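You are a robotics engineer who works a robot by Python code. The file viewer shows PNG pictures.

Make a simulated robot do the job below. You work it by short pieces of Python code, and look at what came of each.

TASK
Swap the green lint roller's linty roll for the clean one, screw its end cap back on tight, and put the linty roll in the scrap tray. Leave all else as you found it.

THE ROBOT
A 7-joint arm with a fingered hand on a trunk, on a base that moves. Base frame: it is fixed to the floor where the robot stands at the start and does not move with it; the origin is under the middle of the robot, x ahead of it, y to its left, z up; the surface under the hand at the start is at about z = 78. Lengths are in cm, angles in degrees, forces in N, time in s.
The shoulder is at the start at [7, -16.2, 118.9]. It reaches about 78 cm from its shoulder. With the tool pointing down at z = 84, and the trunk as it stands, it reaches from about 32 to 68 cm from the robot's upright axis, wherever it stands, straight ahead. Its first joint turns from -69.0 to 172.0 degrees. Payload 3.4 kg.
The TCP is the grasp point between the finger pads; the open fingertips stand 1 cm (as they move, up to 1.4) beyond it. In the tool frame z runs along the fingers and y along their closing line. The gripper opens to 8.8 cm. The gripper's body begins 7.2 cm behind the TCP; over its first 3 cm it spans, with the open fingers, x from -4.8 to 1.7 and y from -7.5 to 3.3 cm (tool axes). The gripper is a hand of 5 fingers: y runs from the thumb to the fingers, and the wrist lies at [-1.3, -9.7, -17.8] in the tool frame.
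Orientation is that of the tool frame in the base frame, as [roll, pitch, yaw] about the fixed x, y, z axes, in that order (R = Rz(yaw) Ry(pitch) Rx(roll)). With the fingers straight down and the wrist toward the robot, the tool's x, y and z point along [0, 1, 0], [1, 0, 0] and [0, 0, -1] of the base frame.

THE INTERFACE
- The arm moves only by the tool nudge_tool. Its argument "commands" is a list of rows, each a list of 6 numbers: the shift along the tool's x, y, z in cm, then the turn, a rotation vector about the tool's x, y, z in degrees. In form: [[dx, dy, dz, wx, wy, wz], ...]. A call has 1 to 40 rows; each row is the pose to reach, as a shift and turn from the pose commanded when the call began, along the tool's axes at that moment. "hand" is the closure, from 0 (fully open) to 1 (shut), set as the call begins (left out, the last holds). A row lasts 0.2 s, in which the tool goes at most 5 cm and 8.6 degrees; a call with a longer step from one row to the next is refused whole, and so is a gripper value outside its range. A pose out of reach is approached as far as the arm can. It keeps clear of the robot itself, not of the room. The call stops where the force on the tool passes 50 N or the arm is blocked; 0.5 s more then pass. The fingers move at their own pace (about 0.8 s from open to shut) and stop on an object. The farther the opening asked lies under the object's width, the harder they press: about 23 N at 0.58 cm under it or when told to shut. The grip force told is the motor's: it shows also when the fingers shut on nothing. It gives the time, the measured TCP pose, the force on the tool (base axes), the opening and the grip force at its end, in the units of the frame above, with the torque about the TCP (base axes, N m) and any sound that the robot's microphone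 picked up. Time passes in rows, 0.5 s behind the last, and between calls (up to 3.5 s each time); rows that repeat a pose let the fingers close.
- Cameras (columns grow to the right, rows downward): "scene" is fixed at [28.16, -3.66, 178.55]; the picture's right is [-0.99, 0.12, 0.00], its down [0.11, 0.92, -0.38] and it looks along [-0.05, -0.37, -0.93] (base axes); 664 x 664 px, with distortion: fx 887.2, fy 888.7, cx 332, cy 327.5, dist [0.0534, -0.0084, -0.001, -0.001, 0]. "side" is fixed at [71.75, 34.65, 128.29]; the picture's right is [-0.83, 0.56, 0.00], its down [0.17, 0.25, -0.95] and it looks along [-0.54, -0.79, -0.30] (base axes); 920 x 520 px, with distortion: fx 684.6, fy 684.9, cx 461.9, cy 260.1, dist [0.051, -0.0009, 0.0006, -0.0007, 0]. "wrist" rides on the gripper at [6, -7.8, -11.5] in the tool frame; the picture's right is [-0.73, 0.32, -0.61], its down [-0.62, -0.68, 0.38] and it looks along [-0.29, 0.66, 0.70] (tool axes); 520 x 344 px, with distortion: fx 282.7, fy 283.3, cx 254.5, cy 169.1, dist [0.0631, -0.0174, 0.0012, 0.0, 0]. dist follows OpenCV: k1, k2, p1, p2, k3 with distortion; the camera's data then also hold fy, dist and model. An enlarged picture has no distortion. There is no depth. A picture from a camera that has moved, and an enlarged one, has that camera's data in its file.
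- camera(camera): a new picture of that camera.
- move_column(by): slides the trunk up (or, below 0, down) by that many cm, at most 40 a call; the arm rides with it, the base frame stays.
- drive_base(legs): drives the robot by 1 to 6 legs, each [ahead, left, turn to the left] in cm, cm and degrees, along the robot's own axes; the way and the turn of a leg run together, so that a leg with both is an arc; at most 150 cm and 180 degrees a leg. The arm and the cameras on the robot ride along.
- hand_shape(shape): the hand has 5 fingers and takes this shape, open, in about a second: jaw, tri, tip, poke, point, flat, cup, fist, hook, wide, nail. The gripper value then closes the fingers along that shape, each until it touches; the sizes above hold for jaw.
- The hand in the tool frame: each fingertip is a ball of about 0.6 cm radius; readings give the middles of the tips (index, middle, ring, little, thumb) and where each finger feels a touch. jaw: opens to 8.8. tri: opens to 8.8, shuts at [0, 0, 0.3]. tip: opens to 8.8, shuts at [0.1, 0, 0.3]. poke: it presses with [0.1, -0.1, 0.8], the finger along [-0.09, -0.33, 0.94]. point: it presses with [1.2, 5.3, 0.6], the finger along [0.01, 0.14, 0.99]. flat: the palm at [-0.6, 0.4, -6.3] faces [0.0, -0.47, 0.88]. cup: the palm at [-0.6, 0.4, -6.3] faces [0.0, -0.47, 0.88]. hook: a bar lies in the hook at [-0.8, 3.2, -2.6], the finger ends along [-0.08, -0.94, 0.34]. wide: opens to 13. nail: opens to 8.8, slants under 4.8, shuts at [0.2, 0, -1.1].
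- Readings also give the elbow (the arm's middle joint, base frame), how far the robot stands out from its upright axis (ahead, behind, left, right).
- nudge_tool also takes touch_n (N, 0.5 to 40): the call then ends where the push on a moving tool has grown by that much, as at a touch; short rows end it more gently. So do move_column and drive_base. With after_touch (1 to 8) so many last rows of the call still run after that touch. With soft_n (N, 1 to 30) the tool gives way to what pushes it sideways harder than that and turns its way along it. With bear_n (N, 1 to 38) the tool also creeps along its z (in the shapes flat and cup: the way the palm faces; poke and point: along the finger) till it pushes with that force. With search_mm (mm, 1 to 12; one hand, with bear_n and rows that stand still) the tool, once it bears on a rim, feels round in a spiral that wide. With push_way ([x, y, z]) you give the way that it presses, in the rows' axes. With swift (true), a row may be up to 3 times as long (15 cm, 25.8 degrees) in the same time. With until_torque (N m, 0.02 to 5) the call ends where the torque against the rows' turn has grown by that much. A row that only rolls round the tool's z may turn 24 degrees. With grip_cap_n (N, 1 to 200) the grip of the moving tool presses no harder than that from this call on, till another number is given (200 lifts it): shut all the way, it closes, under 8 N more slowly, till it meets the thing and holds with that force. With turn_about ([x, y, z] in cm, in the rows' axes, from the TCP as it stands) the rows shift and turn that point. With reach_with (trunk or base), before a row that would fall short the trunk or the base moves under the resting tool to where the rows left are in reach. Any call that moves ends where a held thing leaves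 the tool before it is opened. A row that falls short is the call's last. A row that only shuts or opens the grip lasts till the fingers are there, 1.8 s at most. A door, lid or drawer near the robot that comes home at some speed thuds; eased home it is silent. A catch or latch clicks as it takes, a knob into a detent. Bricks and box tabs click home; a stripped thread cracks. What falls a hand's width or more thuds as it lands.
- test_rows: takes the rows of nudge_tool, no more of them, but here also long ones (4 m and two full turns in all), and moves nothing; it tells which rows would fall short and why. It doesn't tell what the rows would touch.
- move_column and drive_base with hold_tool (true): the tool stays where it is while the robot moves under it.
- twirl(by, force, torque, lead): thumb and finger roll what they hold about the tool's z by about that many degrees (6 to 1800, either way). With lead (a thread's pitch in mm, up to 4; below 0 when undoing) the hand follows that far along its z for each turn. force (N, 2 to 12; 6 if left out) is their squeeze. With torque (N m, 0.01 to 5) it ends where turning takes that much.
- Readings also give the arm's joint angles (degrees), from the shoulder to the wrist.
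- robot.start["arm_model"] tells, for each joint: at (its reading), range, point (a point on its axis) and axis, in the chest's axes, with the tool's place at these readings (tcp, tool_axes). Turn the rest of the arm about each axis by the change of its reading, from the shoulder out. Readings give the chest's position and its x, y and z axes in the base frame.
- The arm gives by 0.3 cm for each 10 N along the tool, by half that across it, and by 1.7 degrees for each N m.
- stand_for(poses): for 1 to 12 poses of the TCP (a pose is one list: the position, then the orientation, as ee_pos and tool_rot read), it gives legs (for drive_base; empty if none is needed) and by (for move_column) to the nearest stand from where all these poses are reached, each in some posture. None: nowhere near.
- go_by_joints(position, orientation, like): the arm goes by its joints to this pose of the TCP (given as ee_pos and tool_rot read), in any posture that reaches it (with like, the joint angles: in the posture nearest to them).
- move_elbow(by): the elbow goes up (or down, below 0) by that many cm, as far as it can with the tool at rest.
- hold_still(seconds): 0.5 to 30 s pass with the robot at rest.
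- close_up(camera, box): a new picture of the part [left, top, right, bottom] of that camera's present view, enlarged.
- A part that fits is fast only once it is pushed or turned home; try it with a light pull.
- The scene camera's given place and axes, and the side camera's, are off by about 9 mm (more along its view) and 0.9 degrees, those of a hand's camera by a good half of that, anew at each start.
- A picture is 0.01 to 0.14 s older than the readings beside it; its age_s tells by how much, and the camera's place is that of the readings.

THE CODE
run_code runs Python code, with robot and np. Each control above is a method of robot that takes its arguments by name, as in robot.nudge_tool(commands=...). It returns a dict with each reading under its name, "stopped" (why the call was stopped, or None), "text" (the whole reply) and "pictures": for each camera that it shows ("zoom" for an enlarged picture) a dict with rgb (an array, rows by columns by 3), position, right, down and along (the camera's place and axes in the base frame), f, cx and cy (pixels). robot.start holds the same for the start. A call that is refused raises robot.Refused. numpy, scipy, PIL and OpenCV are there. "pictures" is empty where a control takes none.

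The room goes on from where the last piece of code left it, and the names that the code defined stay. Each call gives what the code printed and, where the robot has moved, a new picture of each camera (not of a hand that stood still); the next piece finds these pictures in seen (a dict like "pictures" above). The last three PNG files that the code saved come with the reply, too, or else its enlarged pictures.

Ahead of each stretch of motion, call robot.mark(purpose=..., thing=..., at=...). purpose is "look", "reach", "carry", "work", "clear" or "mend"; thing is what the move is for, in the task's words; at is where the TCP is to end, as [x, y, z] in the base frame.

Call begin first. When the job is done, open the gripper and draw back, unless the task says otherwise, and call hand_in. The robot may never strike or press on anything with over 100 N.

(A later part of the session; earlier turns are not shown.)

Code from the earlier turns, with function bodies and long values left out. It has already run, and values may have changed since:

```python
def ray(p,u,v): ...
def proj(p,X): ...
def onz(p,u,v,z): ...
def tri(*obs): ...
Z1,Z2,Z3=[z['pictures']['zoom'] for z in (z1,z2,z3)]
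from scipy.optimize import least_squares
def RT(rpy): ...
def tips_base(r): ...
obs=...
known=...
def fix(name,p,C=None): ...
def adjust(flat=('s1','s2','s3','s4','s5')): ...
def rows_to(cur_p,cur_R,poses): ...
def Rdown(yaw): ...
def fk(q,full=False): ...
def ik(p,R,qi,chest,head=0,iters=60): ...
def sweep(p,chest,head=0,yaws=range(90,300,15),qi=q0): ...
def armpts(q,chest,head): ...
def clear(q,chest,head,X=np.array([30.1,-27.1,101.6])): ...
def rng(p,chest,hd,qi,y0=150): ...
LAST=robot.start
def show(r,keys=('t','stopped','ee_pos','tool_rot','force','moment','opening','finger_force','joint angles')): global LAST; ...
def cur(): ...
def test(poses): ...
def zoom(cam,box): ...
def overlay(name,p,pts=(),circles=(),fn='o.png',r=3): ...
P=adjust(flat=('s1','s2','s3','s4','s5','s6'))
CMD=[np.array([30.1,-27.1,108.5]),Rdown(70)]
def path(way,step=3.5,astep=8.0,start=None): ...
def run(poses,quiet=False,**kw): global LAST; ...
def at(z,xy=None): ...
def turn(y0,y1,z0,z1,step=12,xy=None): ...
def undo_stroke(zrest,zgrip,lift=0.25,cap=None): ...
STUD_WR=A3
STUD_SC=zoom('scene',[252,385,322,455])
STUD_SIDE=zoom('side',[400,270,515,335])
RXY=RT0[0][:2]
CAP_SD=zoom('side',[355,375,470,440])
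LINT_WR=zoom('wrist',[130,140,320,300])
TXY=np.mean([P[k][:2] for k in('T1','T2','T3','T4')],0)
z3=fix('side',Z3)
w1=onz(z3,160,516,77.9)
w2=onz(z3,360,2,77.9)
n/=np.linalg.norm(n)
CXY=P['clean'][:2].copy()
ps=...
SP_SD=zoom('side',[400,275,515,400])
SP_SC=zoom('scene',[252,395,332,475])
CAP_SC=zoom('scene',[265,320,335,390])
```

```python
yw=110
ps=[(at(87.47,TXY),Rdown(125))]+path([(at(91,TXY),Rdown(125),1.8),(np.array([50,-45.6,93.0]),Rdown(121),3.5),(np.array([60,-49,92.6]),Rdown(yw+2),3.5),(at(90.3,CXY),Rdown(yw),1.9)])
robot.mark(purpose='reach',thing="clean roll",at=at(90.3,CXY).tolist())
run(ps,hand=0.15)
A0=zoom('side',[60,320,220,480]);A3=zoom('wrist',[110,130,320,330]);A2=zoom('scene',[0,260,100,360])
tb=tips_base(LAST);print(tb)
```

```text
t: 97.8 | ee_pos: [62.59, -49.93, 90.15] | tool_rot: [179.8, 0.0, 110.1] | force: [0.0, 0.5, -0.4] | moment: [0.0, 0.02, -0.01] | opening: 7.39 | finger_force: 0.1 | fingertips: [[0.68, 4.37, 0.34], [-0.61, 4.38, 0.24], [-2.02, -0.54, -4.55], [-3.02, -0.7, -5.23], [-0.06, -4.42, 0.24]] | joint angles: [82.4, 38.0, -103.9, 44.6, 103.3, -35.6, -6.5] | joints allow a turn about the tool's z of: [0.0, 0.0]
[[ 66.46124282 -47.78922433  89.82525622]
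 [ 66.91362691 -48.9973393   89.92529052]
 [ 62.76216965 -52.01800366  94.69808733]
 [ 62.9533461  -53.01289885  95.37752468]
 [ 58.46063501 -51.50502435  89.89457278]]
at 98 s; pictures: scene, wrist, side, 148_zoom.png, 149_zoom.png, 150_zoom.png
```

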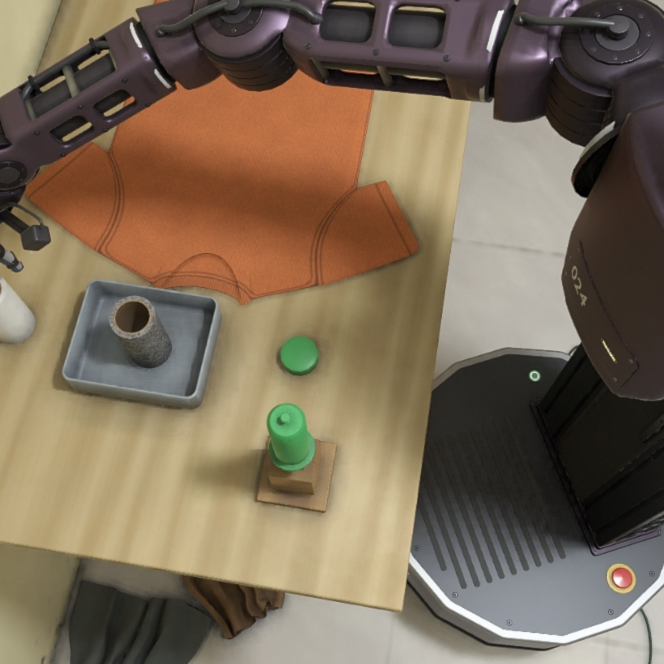

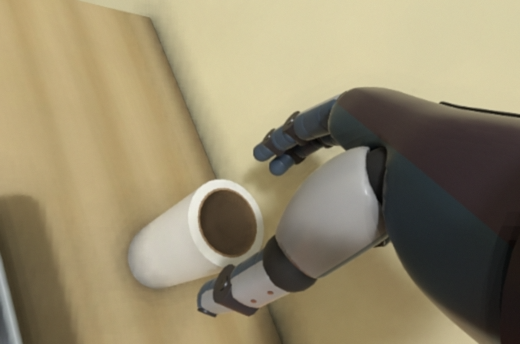

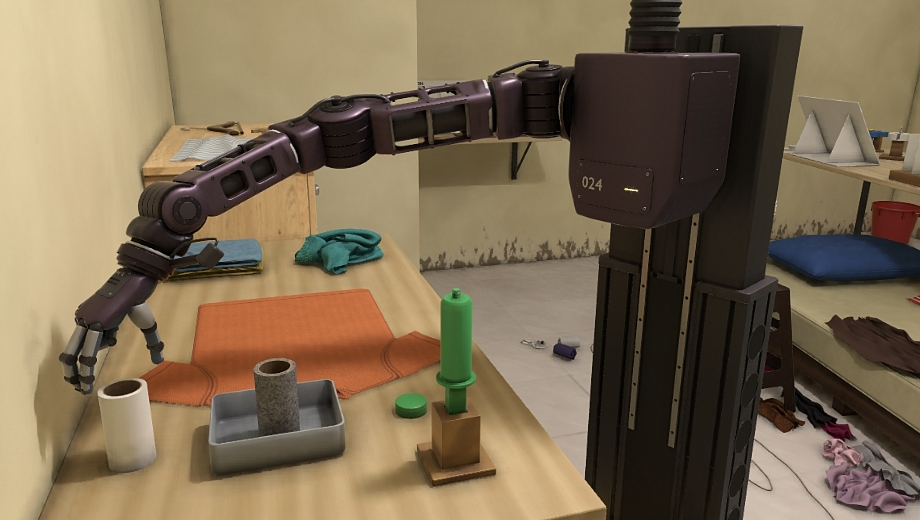

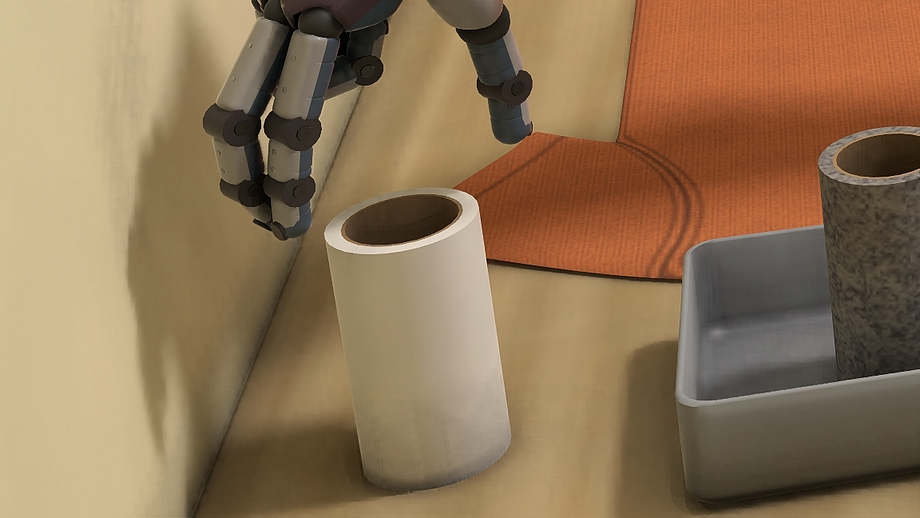

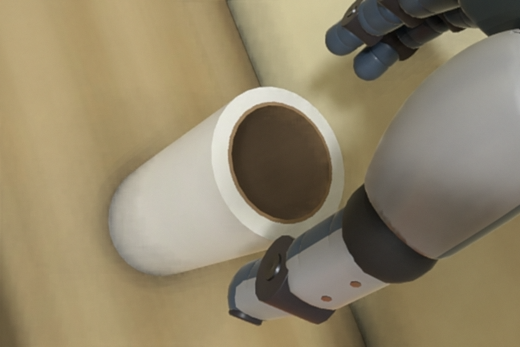

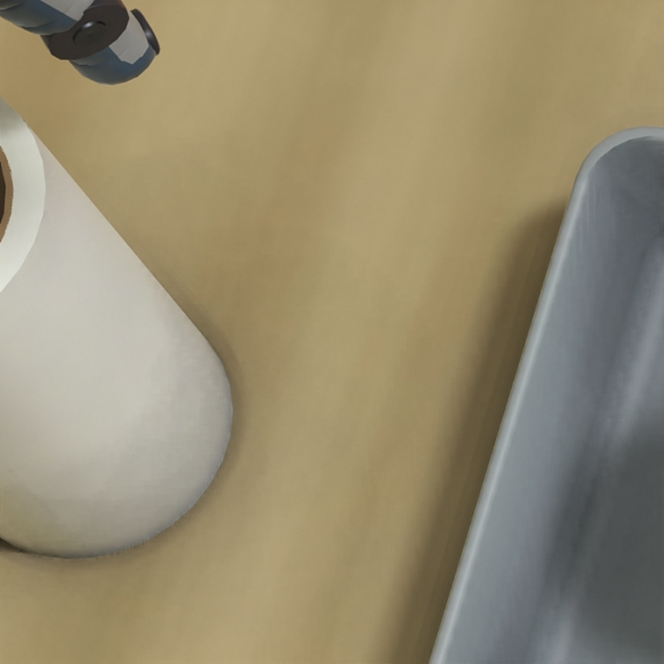

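```python
def circ_on_plane(p,uvs,z):
    X=np.array([onz(p,u,v,z)[:2] for u,v in uvs])
    A=np.c_[2*X,np.ones(len(X))];s=np.linalg.lstsq(A,(X**2).sum(1),rcond=None)[0]
    return s[:2].round(2),round(float(np.sqrt(s[2]+s[:2]@s[:2])),2)
s_,w_,c_=fix('side',A0),fix('wrist',A3),fix('scene',A2)
print('tips side',proj(s_,tb[[0,4]]),'seen (291,221),(511,125)')
print('thumb scene',proj(c_,tb[[4]]),'seen (112,46)')
print('tips wrist',proj(w_,tb[[0,1,4]]))
print(tri((s_,402,220),(w_,280,161)))
for z in (87.7,87.85):
    print(circ_on_plane(w_,[(229,150),(243,116),(275,102),(312,120),(333,170),(322,207),(292,223),(252,207)],z),circ_on_plane(s_,[(340,232),(365,207),(425,193),(464,208),(440,234),(375,246)],z))
overlay('side',A0,tb[[0,1,4]],[(P['clean'],2.65),(P['clean'],2.0)],'a1.png');overlay('wrist',A3,tb[[0,1,4]],[(P['clean'],2.65),(P['clean'],2.0)],'a2.png');overlay('scene',A2,tb[[4]],[(P['clean'],2.65),(P['clean']-[0,0,9.9],2.65)],'a3.png')
```

```text
tips side [[288.76635914 219.52563546]
 [507.63739787 124.64791771]] seen (291,221),(511,125)
thumb scene [[105.16072542  39.33014738]] seen (112,46)
tips wrist [[334.04264459  41.44094092]
 [361.88773898  63.09948283]
 [244.41064839 297.46639027]]
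(array([ 62.84, -49.92,  87.89]), [0.17, 0.17])
(array([ 63.34, -50.11]), 2.08) (array([ 62.64, -50.08]), 2.08)
(array([ 63.23, -50.08]), 2.05) (array([ 62.67, -49.77]), 2.08)
at 98 s; pictures: a1.png, a2.png, a3.png
```

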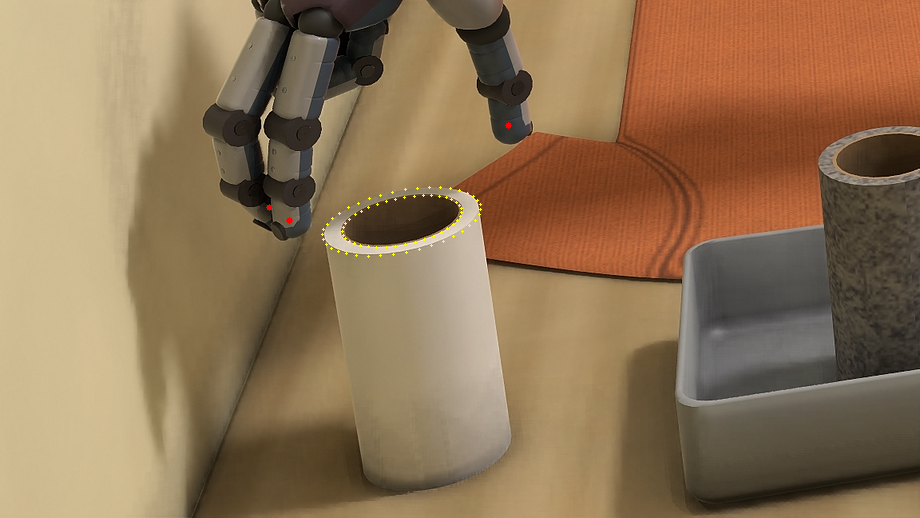

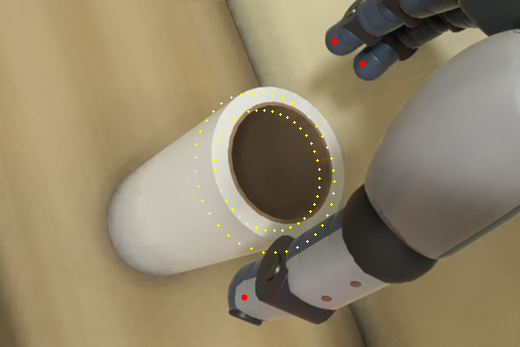

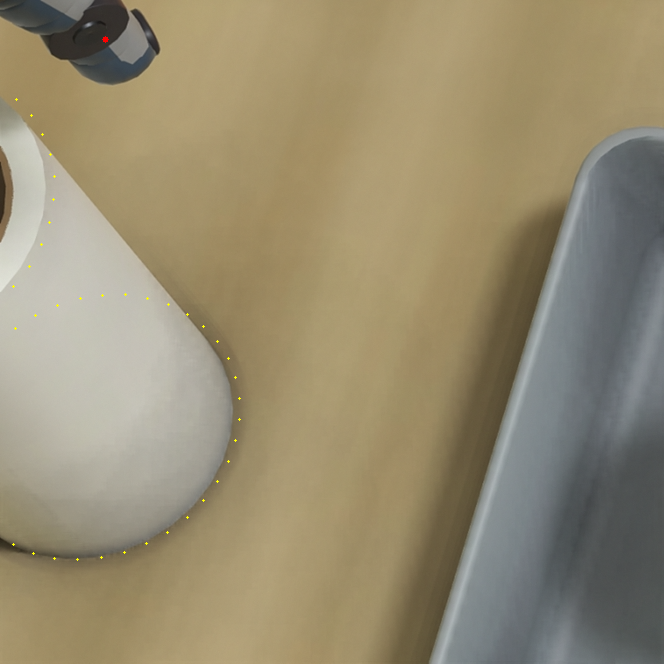

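```python
lw=fix('wrist',LINT_WR);sw=fix('wrist',STUD_WR)
print('stud by wrist at grip',onz(lw,366,137,100.97),' true 30.30 -27.03')
print('linty by wrist at grip',circ_on_plane(lw,[(263,130),(272,90),(306,70),(345,85),(272,180),(300,218)],99.85))
print('linty by wrist above',circ_on_plane(sw,[(143,195),(152,155),(188,131),(155,243),(190,270),(225,272)],99.85))
obs['clean']+= [('side',A0,402,220),('wrist',A3,279.5,160.5)]
obs['stud']=[('side',STUD_SIDE,452,153),('scene',STUD_SC,315,304)]
known.append((tb[0],[('side',A0,291,221),('wrist',A3,341,39)]))
known.append((tb[1],[('wrist',A3,369,64)]))
known.append((tb[4],[('side',A0,511,125),('scene',A2,112,46)]))
P=adjust(flat=('s1','s2','s3','s4','s5','s6'))
s_,w_,c_=fix('side',A0),fix('wrist',A3),fix('scene',A2)
print(circ_on_plane(w_,[(229,150),(243,116),(275,102),(312,120),(333,170),(322,207),(292,223),(252,207)],P['clean'][2]),circ_on_plane(s_,[(340,232),(365,207),(425,193),(464,208),(440,234),(375,246)],P['clean'][2]))
```

```text
stud by wrist at grip [ 30.55436825 -27.07043462 100.97      ]  true 30.30 -27.03
linty by wrist at grip (array([ 30.44, -27.02]), 1.87)
linty by wrist above (array([ 30.4 , -26.76]), 2.04)
cost 30.325304705705552 {'scene': array([ 0.27, -0.34, -0.44, -0.17, -0.63,  0.57]), 'side': array([-0.41,  0.2 ,  0.42, -0.  ,  0.38, -0.48]), 'wrist': array([ 0.05,  0.59,  0.16,  0.03,  0.54, -0.07])}
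cap [ 30.32 -26.97 101.51]
b1 [ 27.75 -22.15  78.99]
b2 [ 35.29 -24.37  79.02]
k1 [ 28.81 -24.13  85.51]
k2 [ 33.29 -25.43  85.55]
T1 [ 52.11 -52.33  82.37]
T2 [ 37.55 -47.97  82.39]
T3 [ 41.03 -36.36  82.4 ]
T4 [ 55.6  -40.74  82.38]
s1 [ 53.62 -75.79  78.41]
s2 [ 50.51 -72.9   78.31]
s3 [ 34.74 -48.93  78.09]
s4 [ 42.81 -98.13  78.32]
s5 [ 11.12 -88.63  78.13]
clean [ 62.89 -49.9   87.9 ]
tc [ 20.72 -10.87  77.66]
s6 [ 61.55 -68.89  78.34]
stud [ 30.34 -27.03 100.94]
[ 36.67 -44.18 122.87] [array([-0.1,  0.4]), array([ 0.9, -0.9]), array([-1.8,  0.4])]
[ 26.8  -44.61 123.09] [array([ 0.6, -0.9]), array([-0.6, -0.7])]
[ 34.97 -28.08 108.36] [array([ 0.7, -0.7]), array([1. , 0.3])]
[ 34.55 -29.43 108.19] [array([-0. ,  0.6])]
[ 25.43 -25.31 108.52] [array([ 0.5, -0.8]), array([-0.7,  0.3]), array([ 5.5, -1.4])]
[ 66.46 -47.79  89.83] [array([0.9, 0.1]), array([-2.4,  1.2])]
[ 66.91 -49.    89.93] [array([-2.6, -0.6])]
[ 58.46 -51.51  89.89] [array([0.3, 0.3]), array([ 0.3, -0.6])]
(array([ 63.1 , -50.01]), 2.04) (array([ 62.81, -49.88]), 2.09)
at 98 s; pictures: none, as the robot has not moved
```

```python
CXY=np.array([63.08,-49.95])
robot.mark(purpose='reach',thing="clean roll",at=at(86.9,CXY).tolist())
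run(path([(at(86.95,CXY),Rdown(yw),1.15)]))
B0=zoom('side',[60,330,220,490]);B3=zoom('wrist',[130,140,320,300])
run([(at(86.95,CXY),Rdown(yw))],hand=1.0,grip_cap_n=9)
A0=zoom('side',[60,330,220,490]);A3=zoom('wrist',[130,140,320,300])
```

```text
t: 99.6 | ee_pos: [63.04, -50.04, 86.93] | tool_rot: [179.8, 0.0, 110.1] | force: [0.2, 0.0, -0.3] | moment: [0.05, -0.02, 0.01] | opening: 7.39 | finger_force: 0.1 | fingertips: [[0.68, 4.37, 0.34], [-0.61, 4.38, 0.24], [-2.02, -0.54, -4.55], [-3.02, -0.7, -5.23], [-0.06, -4.42, 0.24]] | joint angles: [76.7, 33.8, -99.3, 35.4, 106.4, -34.8, -14.4] | joints allow a turn about the tool's z of: [0.0, 0.0]
t: 101.6 | ee_pos: [63.08, -50.0, 86.95] | tool_rot: [179.8, 0.0, 110.1] | force: [-1.5, 0.1, -0.5] | mean force: [-0.09, 0.08, 0.16] | moment: [0.02, -0.02, 0.01] | opening: 4.32 | finger_force: 9.0 | fingertips: [[0.69, 2.9, 0.21], [-0.68, 2.79, 0.34], [-2.12, -0.63, -4.99], [-2.98, -0.56, -5.59], [0.06, -2.82, 0.21]] | touch: [[0.7, 2.46, 0.3], [-0.53, 2.35, 0.32], -, -, [-0.02, -2.4, 0.18]] | joint angles: [76.8, 33.7, -99.3, 35.3, 106.5, -34.8, -14.5] | joints allow a turn about the tool's z of: [0.0, 0.0]
at 102 s; pictures: scene, wrist, side, 154_zoom.png, 156_zoom.png, 157_zoom.png
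```

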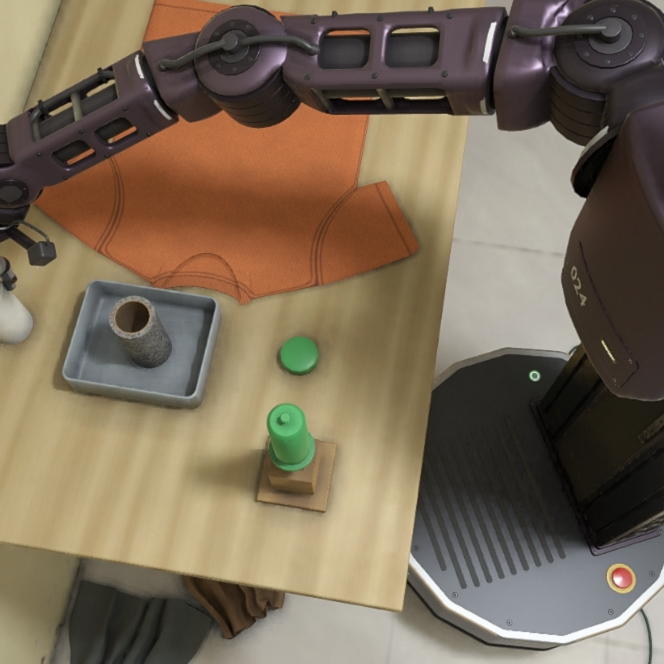

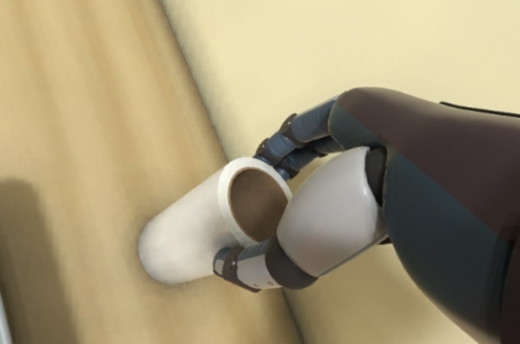

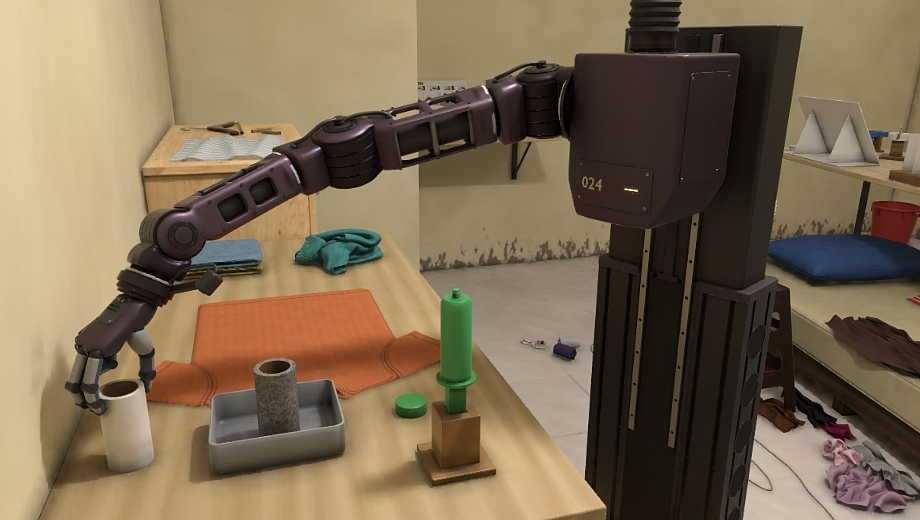

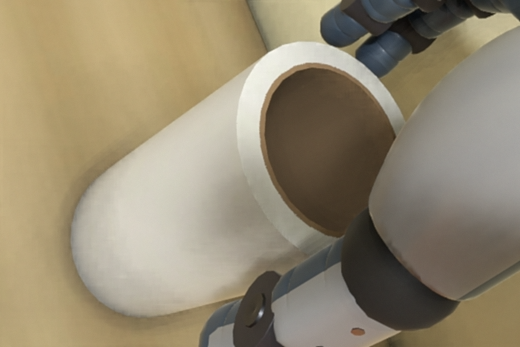

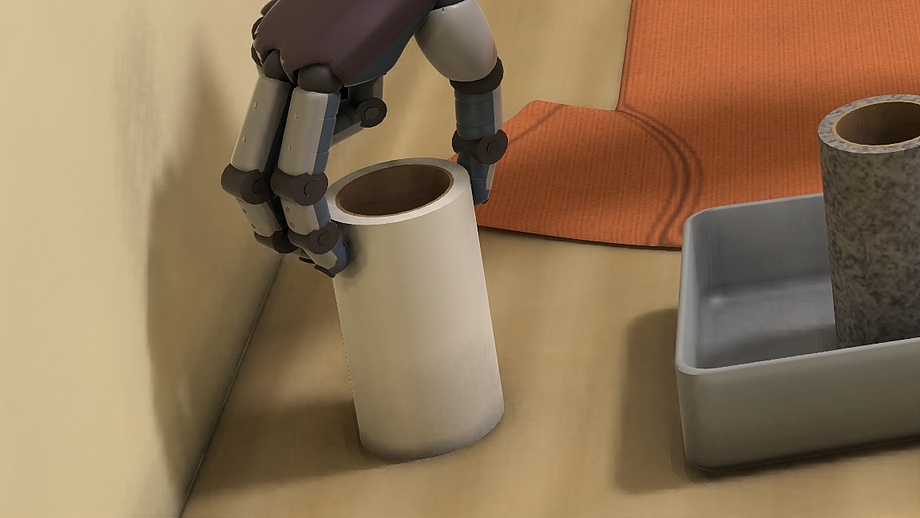

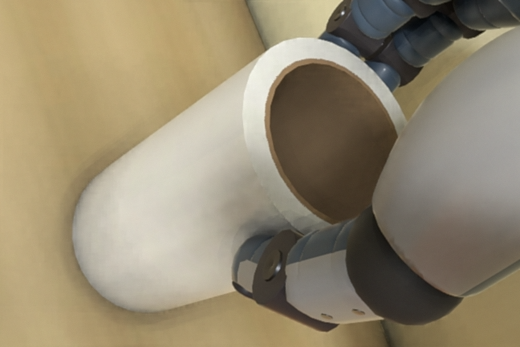

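```python
SXY=np.array([30.3,-27.02])
ps=path([(at(89,CXY),Rdown(yw),1.0),(np.array([62,-49.4,95]),Rdown(yw),3.0),(np.array([56,-45.5,104]),Rdown(112),3.7),(np.array([45,-37.5,111.5]),Rdown(116),3.9),(np.array([34,-29.7,113]),Rdown(120),3.5),(at(112.3,SXY),Rdown(120),1.6),(at(111.0,SXY),Rdown(120),0.7)])
test(ps+[(at(99,SXY),Rdown(120))])
robot.mark(purpose='carry',thing="clean roll, onto the roller's spindle",at=at(111.0,SXY).tolist())
run(ps)
A0=zoom('side',[340,180,570,330]);A2=zoom('scene',[220,340,350,470]);A3=zoom('wrist',[80,140,320,320])
```

```text
every row is in reach

t: 107.5 | ee_pos: [30.29, -27.01, 111.11] | tool_rot: [-179.8, -0.3, 119.8] | force: [-0.4, -0.6, -0.1] | moment: [0.04, 0.01, 0.0] | opening: 4.28 | finger_force: 9.2 | fingertips: [[0.72, 2.8, 0.33], [-0.68, 2.79, 0.34], [-2.2, -0.42, -5.46], [-3.14, -0.52, -5.87], [-0.01, -2.78, 0.31]] | touch: [[0.7, 2.49, 0.3], [-0.59, 2.38, 0.31], -, -, [-0.04, -2.36, 0.35]] | joint angles: [124.3, 36.4, -104.4, 135.0, 76.7, -68.4, 84.4] | joints allow a turn about the tool's z of: [120.0, -130.0]
at 108 s; pictures: scene, wrist, side, 161_zoom.png, 162_zoom.png, 163_zoom.png
```

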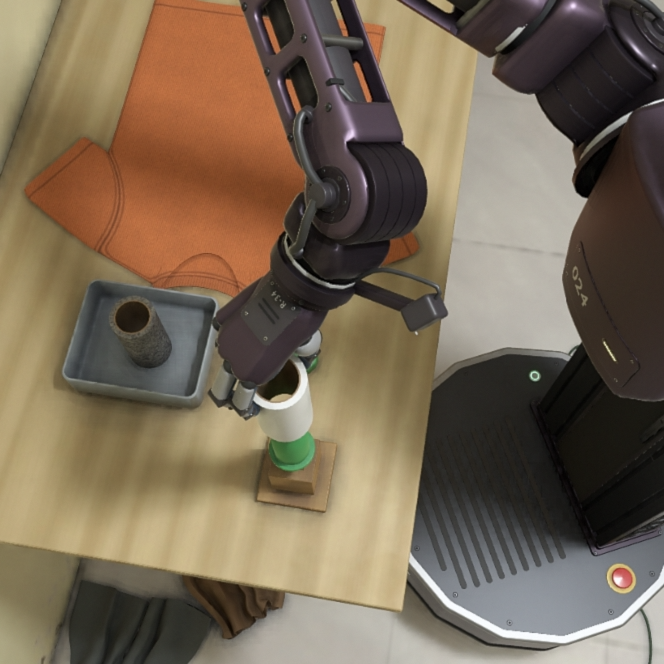

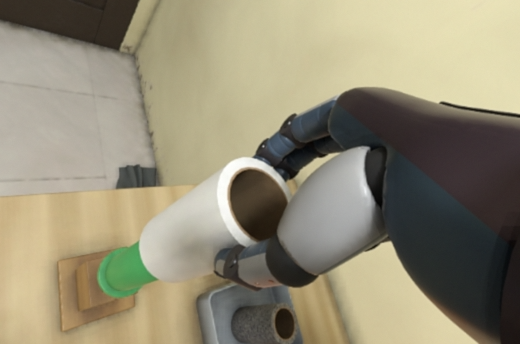

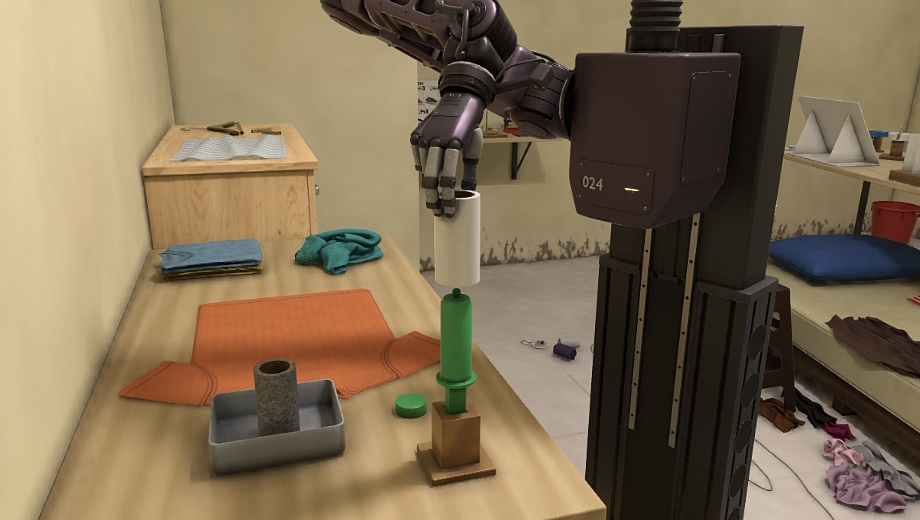

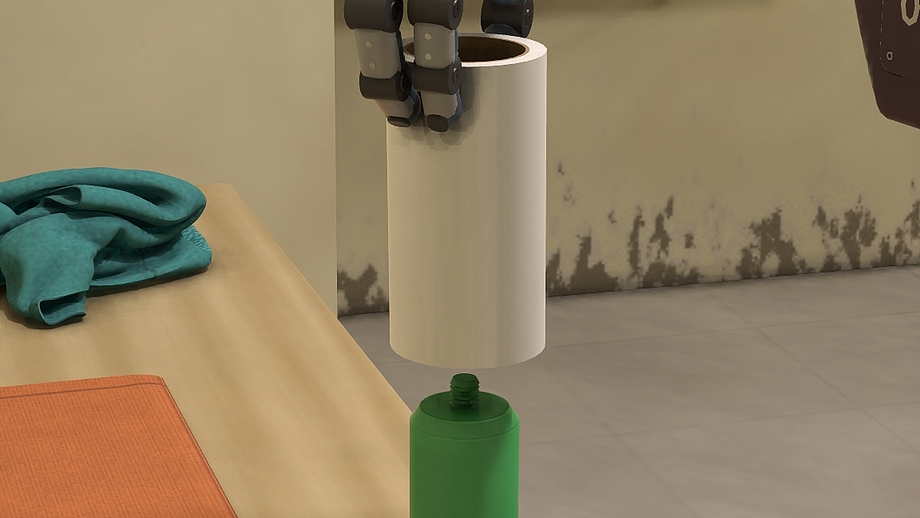

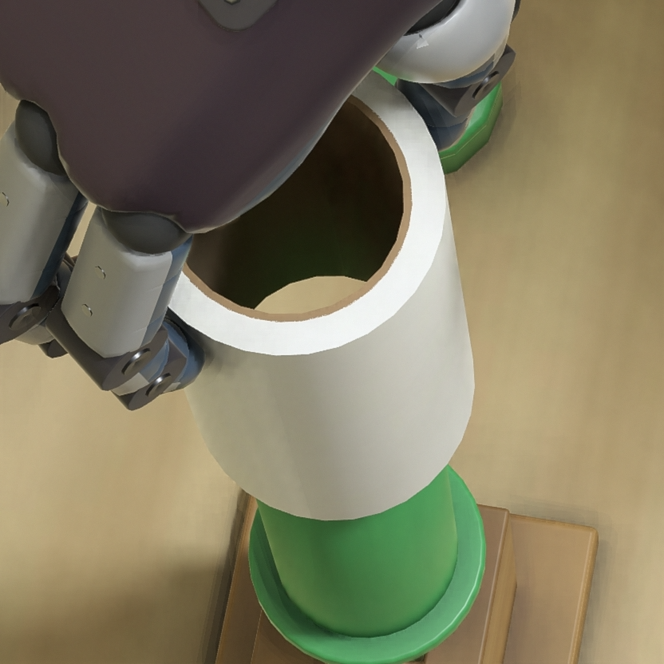

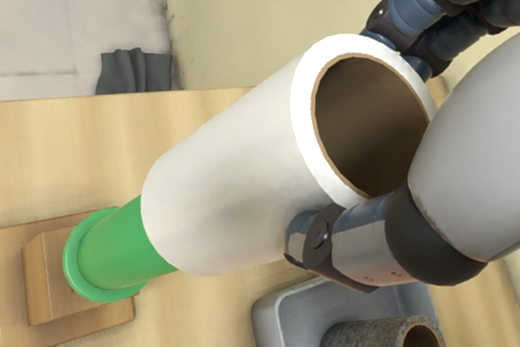

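```python
s_,c_=fix('side',A0),fix('scene',A2)
def fit_circle(views,x0,rfix=None):
    def res(x):
        out=[]
        for p,uvs in views:
            for u,v in uvs:
                X=onz(p,u,v,x[2]);o,d=ray(p,u,v)
                t=np.linspace(0,2*np.pi,720);rr=x[3] if rfix is None else rfix
                U=proj(p,x[:3]+rr*np.stack([np.cos(t),np.sin(t),0*t],1))
                out.append(np.linalg.norm(U-[u,v],axis=1).min()*np.linalg.norm(X-o)/p['f'])
        return np.array(out)
    s=least_squares(res,x0,diff_step=1e-4);return s.x.round(2),np.abs(s.fun).max().round(3)
print('bottom',fit_circle([(s_,[(391,345),(415,361),(468,367),(520,361),(545,345)]),(c_,[(473,380),(465,430),(440,472),(400,504),(330,520),(270,506),(222,470)])],[30.2,-27,102,2.65]))
print('top',fit_circle([(s_,[(547,50),(500,65),(470,66),(520,36)]),(c_,[(445,190),(432,255),(390,312),(340,344),(290,354),(225,342),(180,315),(425,120)])],[30.2,-27,112,2.65]))
print('stud',tri((fix('side',SP_SD),455,60),(fix('scene',SP_SC),275,185)))
print('spindle shoulder',fit_circle([(fix('side',SP_SD),[(390,113),(420,130),(455,134),(495,129),(521,112)]),(fix('scene',SP_SC),[(121,230),(135,305),(200,367),(283,382),(370,355),(430,295)])],[30.3,-27,99.5,1.78]))
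print('spindle base',fit_circle([(fix('side',SP_SD),[(390,420),(415,440),(455,446),(495,440),(517,420)]),(fix('scene',SP_SC),[(190,500),(250,565),(325,580),(400,561),(455,510),(477,450)])],[30.3,-27,90,1.78]))
```

```text
bottom (array([ 30.3 , -26.91, 102.19,   2.53]), np.float64(0.053))
top (array([ 30.38, -26.92, 112.08,   2.48]), np.float64(0.037))
stud (array([ 30.36, -27.03, 100.91]), [0.01, 0.01])
spindle shoulder (array([ 30.37, -26.99,  99.45,   1.83]), np.float64(0.038))
spindle base (array([ 30.38, -26.97,  90.02,   1.84]), np.float64(0.04))
at 108 s; pictures: none, as the robot has not moved
```

```python
SXY2=np.array([30.33,-27.09])
robot.mark(purpose='carry',thing="clean roll, onto the roller's spindle",at=at(98.85,SXY2).tolist())
r=run(path([(at(110,SXY2),Rdown(120),0.5),(at(100,SXY2),Rdown(120),0.5),(at(98.2,SXY2),Rdown(120),0.3)]),touch_n=5)
A0=zoom('side',[340,260,580,420]);A3=zoom('wrist',[130,140,320,300])
```

```text
t: 114.0 | ee_pos: [30.29, -27.1, 98.88] | tool_rot: [-179.8, -0.2, 119.8] | force: [0.5, -0.1, 1.3] | moment: [0.0, 0.01, -0.01] | opening: 4.27 | finger_force: 8.8 | fingertips: [[0.72, 2.8, 0.33], [-0.68, 2.79, 0.34], [-2.2, -0.42, -5.46], [-3.14, -0.52, -5.87], [-0.01, -2.78, 0.31]] | touch: [[0.63, 2.45, 0.28], [-0.65, 2.37, 0.35], -, -, [-0.01, -2.36, 0.31]] | joint angles: [106.5, 33.4, -115.5, 138.4, 47.5, -69.0, 97.6] | joints allow a turn about the tool's z of: [130.0, -50.0] | stopped in row 29: the force on the tool changed by as much as was asked; the commanded pose now lies on the row's line, as far along as the tool got
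at 114 s; pictures: scene, wrist, side, 166_zoom.png, 167_zoom.png
```

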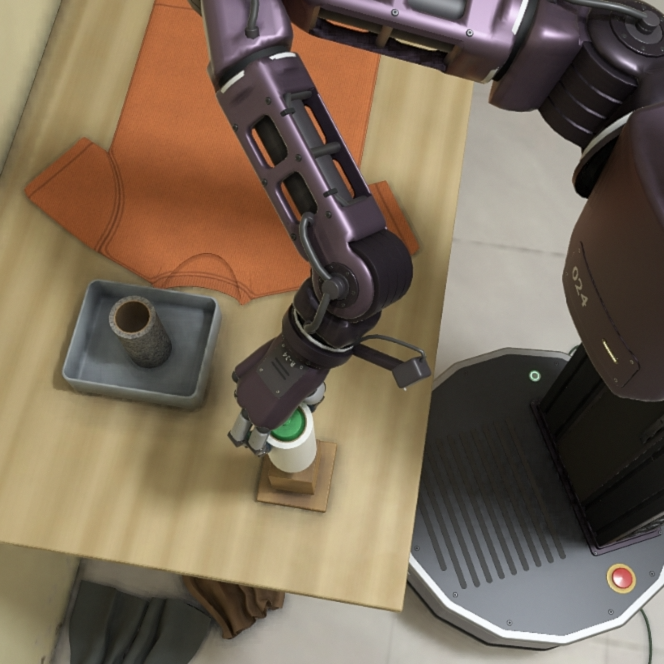

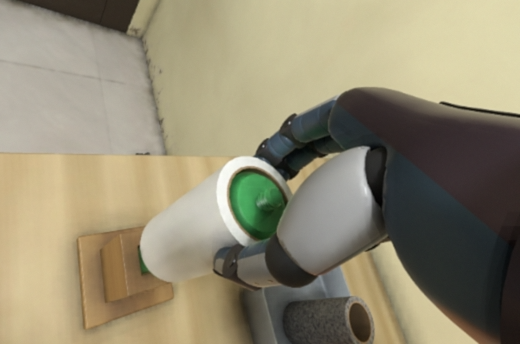

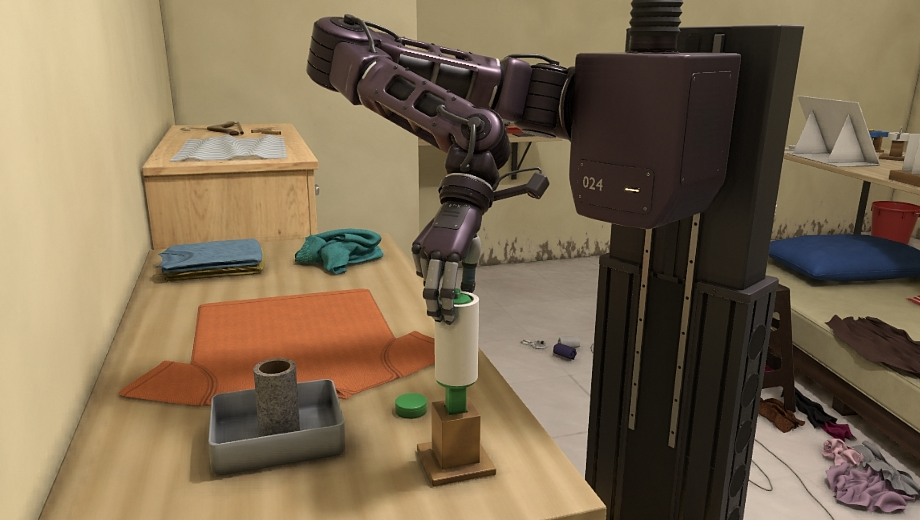

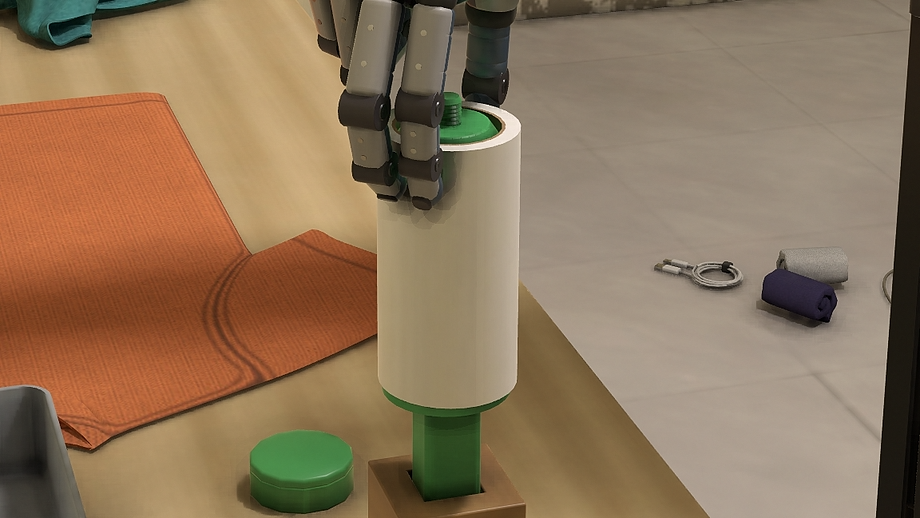

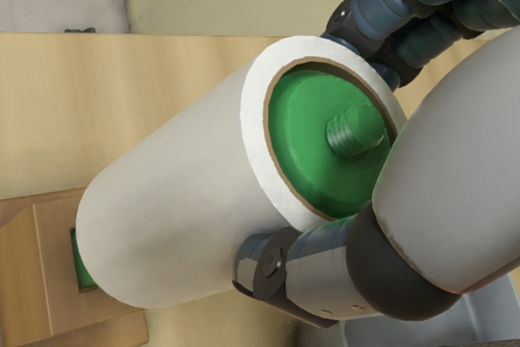

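```python
CT=tri((fix('side',CAP_SD),448,204),(fix('scene',CAP_SC),324,324));print('cap top',CT)
CAPXY=CT[0][:2]
print(fit_circle([(fix('side',CAP_SD),[(323,247),(350,268),(396,285),(458,288),(516,278),(560,255)]),(fix('scene',CAP_SC),[(155,388),(196,455),(262,492),(343,499),(420,475),(478,421)])],[28.5,-41,79,2.22]))
CMD[:]=[at(98.86,SXY2),Rdown(120)]
ps=[(at(98.86,SXY2),Rdown(120))]+path([(at(102.5,SXY2),Rdown(122),1.9),(np.array([30,-30,104.3]),Rdown(138),3.0),(np.array([29,-38,103]),Rdown(178),3.5),(np.array([28.6,-40.7,97]),Rdown(200),3.5),(at(83,CAPXY),Rdown(232),3.6),(at(80.3,CAPXY),Rdown(232),1.4)])
test(ps+[(at(78.9,CAPXY),Rdown(232))])
robot.mark(purpose='reach',thing="end cap",at=at(78.95,CAPXY).tolist())
run(ps+path([(at(79.0,CAPXY),Rdown(232),0.7)],start=ps[-1]),hand=0.18)
A0=zoom('side',[355,375,470,440]);STUD_SC=zoom('scene',[252,385,322,455]);STUD_SIDE=zoom('side',[400,270,515,335])
```

```text
cap top (array([ 28.54, -40.88,  79.63]), [0.02, 0.02])
(array([ 28.53, -40.93,  79.21,   2.27]), np.float64(0.045))
every row is in reach

t: 119.3 | ee_pos: [28.55, -40.9, 79.01] | tool_rot: [179.8, 0.3, -128.0] | force: [-0.3, -0.9, 2.5] | moment: [0.06, 0.12, 0.01] | opening: 7.28 | finger_force: 0.2 | fingertips: [[0.72, 4.14, 0.36], [-0.68, 4.22, 0.25], [-2.1, -0.44, -4.69], [-3.09, -0.69, -5.25], [0.02, -4.15, 0.37]] | touch: [-, [-0.95, 4.45, 1.08], -, -, -] | joint angles: [78.6, 46.9, -120.7, 95.8, 122.7, -52.9, -105.5] | joints allow a turn about the tool's z of: [50.0, -150.0]
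at 119 s; pictures: scene, wrist, side, 171_zoom.png, 172_zoom.png, 173_zoom.png
```

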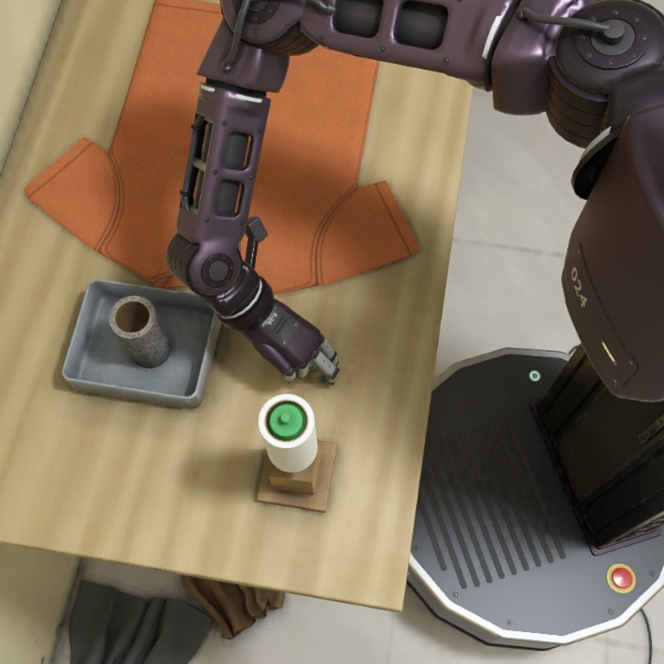

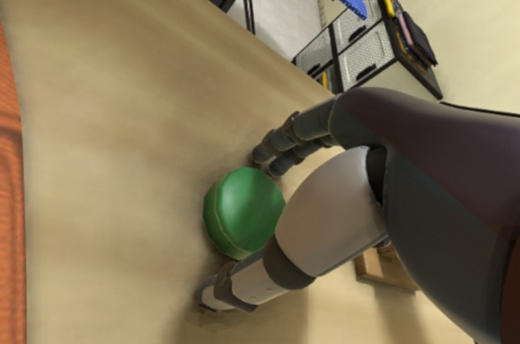

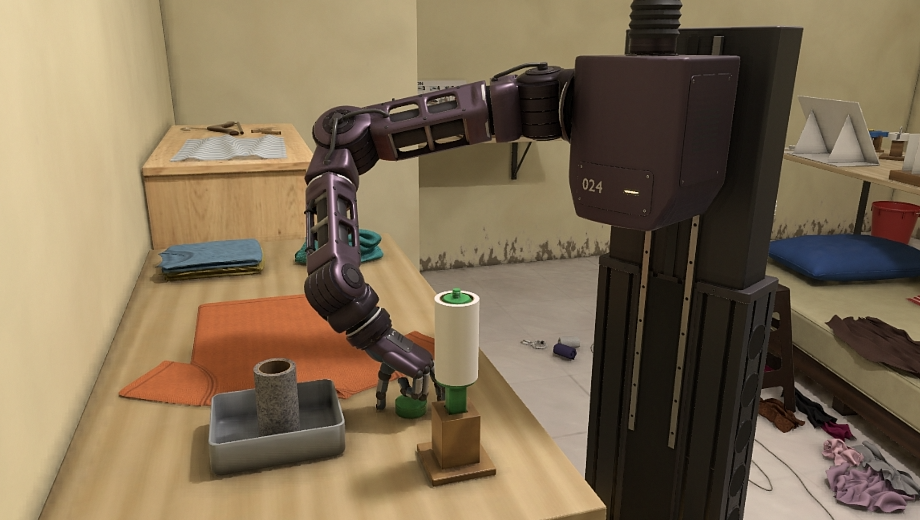

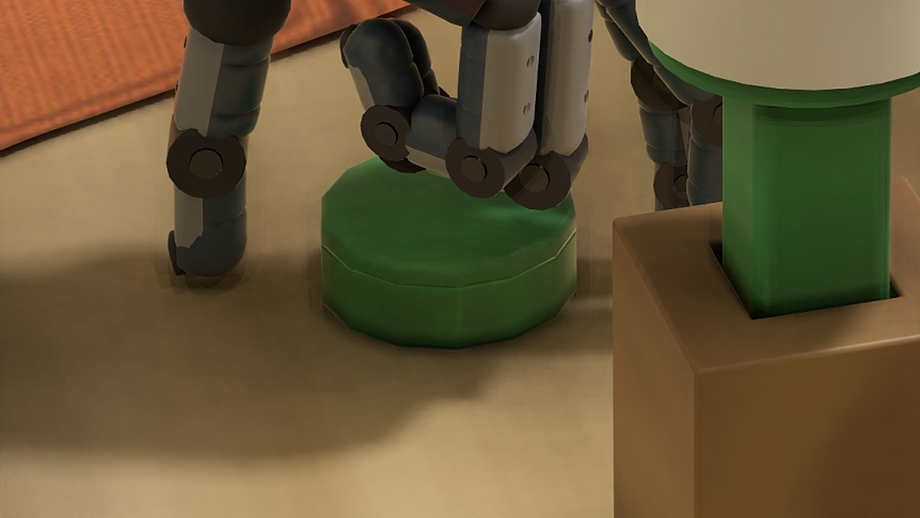

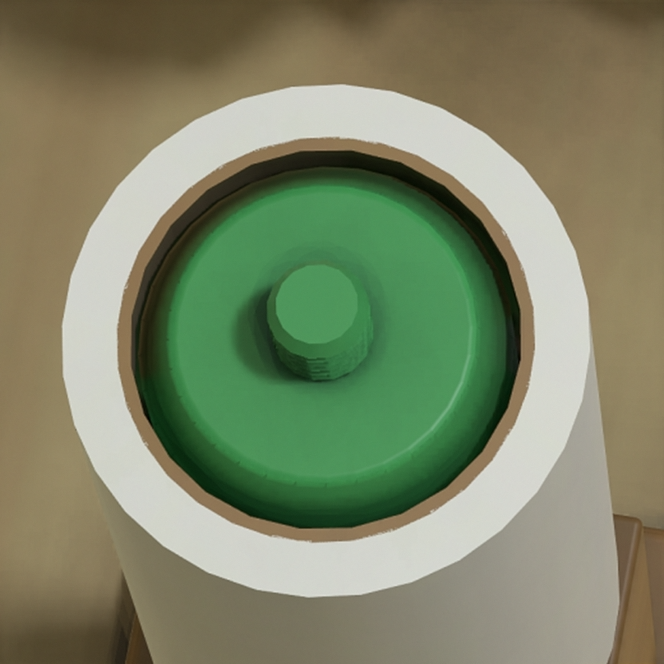

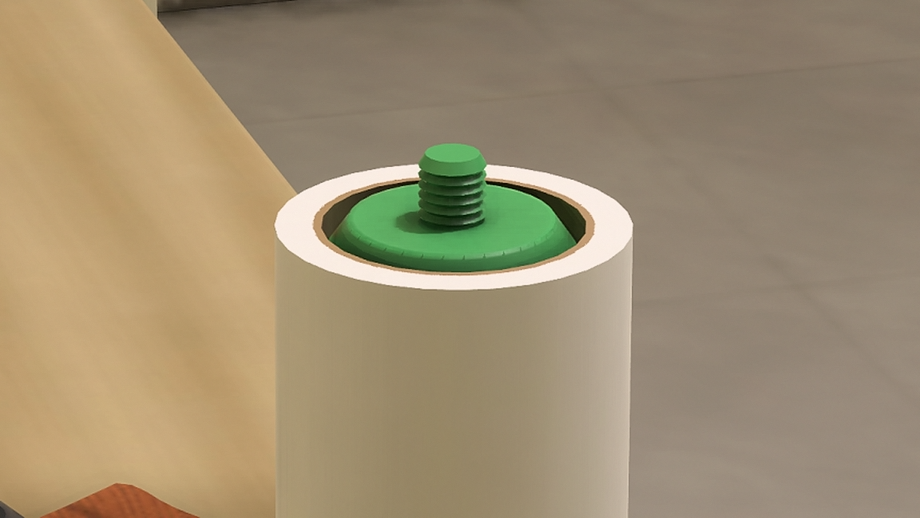

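```python
robot.mark(purpose='reach',thing="end cap",at=at(79.1,CAPXY).tolist())
r=run([(at(79.1,CAPXY),Rdown(232))]*2,hand=1.0,grip_cap_n=9)
G0=zoom('side',[355,375,470,440]);G3=zoom('wrist',[180,155,310,275])
```

```text
t: 121.4 | ee_pos: [28.5, -40.92, 79.06] | tool_rot: [-179.9, 0.1, -128.0] | force: [0.0, 0.3, 0.0] | moment: [-0.04, -0.01, 0.0] | opening: 3.78 | finger_force: 8.7 | fingertips: [[0.7, 2.41, 0.32], [-0.69, 2.38, 0.33], [-2.05, -0.42, -4.91], [-3.02, -0.76, -5.45], [0.05, -2.71, 0.31]] | touch: [[0.5, 2.06, 0.27], [-0.64, 2.03, 0.32], -, -, [-0.2, -2.22, 0.16]] | joint angles: [78.8, 47.1, -120.8, 96.2, 122.4, -52.7, -105.1] | joints allow a turn about the tool's z of: [50.0, -150.0]
at 121 s; pictures: scene, wrist, side, 176_zoom.png, 177_zoom.png
```

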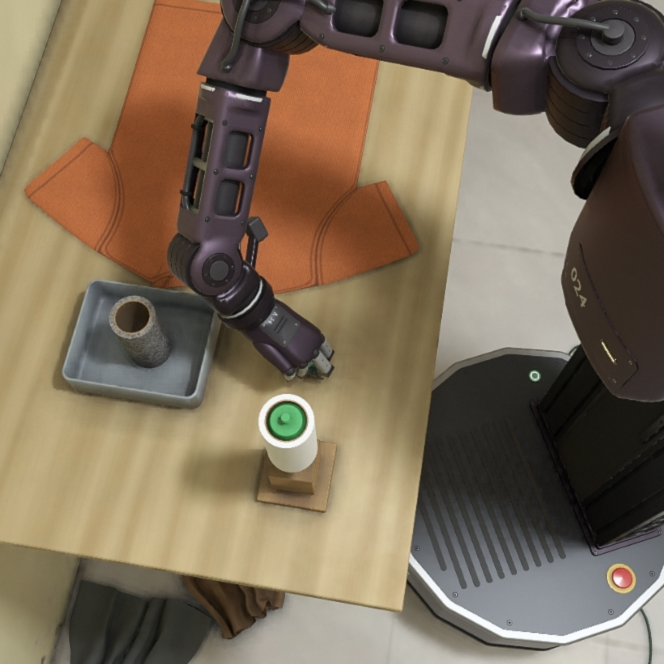

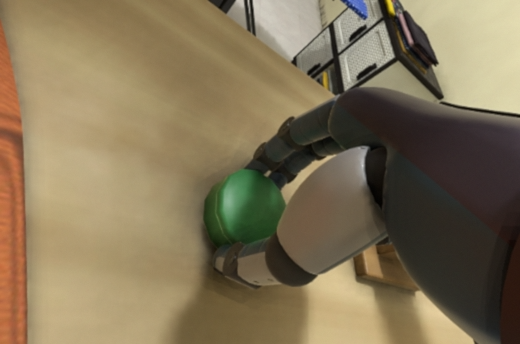

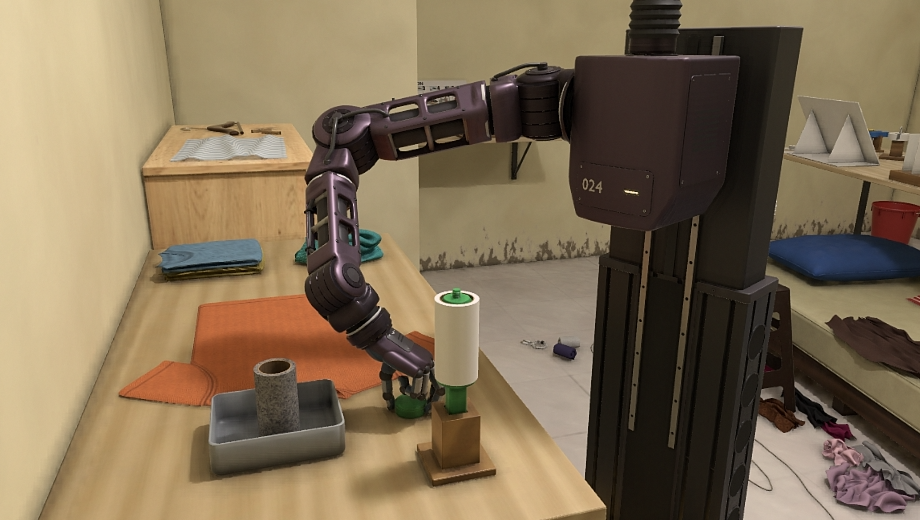

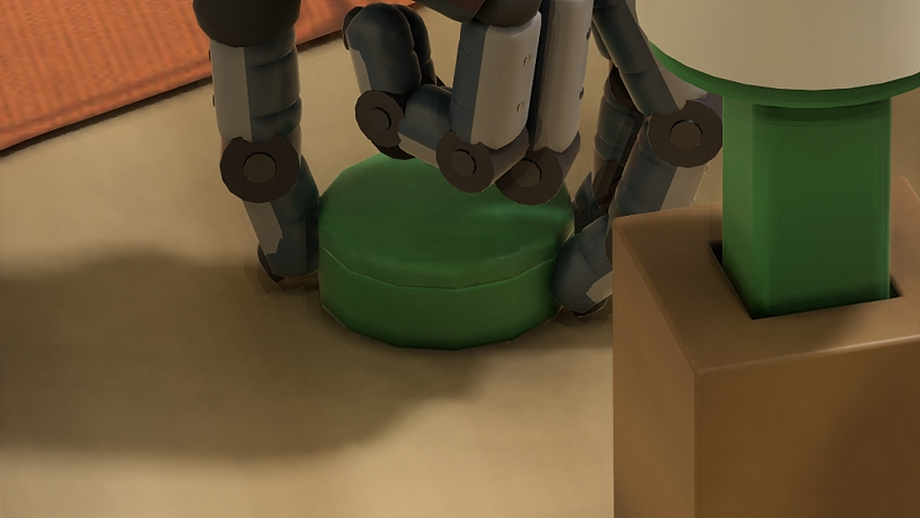

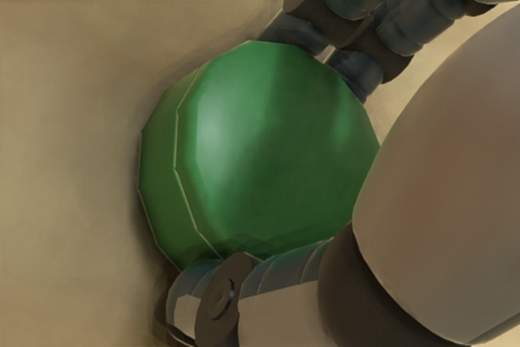

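```python
AXY=np.array([30.28,-27.03])
ps=path([(at(81,CAPXY),Rdown(232),1.0),(np.array([28.6,-40.5,97]),Rdown(232),3.6),(np.array([29,-37.5,103.3]),Rdown(232),3.5),(np.array([29.9,-30.5,105]),Rdown(232),3.5),(at(104.3),Rdown(232),1.8),(at(103.1),Rdown(232),0.6)])
test(ps+[(at(101.5),Rdown(232))]+turn(232,40,101.5,101.4))
robot.mark(purpose='carry',thing="end cap, onto the stud",at=at(103.1).tolist())
run(ps)
A0=zoom('side',[400,250,515,315]);A3=zoom('wrist',[170,150,310,290]);A2=zoom('scene',[252,385,322,455])
```

```text
would fall short: row 33 (row 33: joint 3, 6, 7 at its end (1 is at the shoulder); short by 0.2 cm and 77.0 degrees; another posture of the arm reaches the last pose; with reach_with the robot looks for a place from which the rows are in reach)

t: 125.1 | ee_pos: [30.24, -27.01, 102.84] | tool_rot: [-179.9, -0.1, -128.0] | force: [1.0, -1.0, 0.0] | moment: [-0.02, -0.03, -0.02] | opening: 3.67 | finger_force: 8.2 | fingertips: [[0.7, 2.41, 0.32], [-0.74, 2.26, 0.3], [-2.1, -0.38, -5.49], [-3.1, -0.51, -5.9], [0.09, -2.66, 0.34]] | touch: [[0.5, 2.0, 0.26], [-0.69, 1.88, 0.39], -, -, [0.02, -2.27, 0.25]] | joint angles: [105.6, 32.5, -109.0, 101.3, 138.3, -66.0, -78.6] | joints allow a turn about the tool's z of: [60.0, -50.0]
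at 125 s; pictures: scene, wrist, side, 181_zoom.png, 182_zoom.png, 183_zoom.png
```

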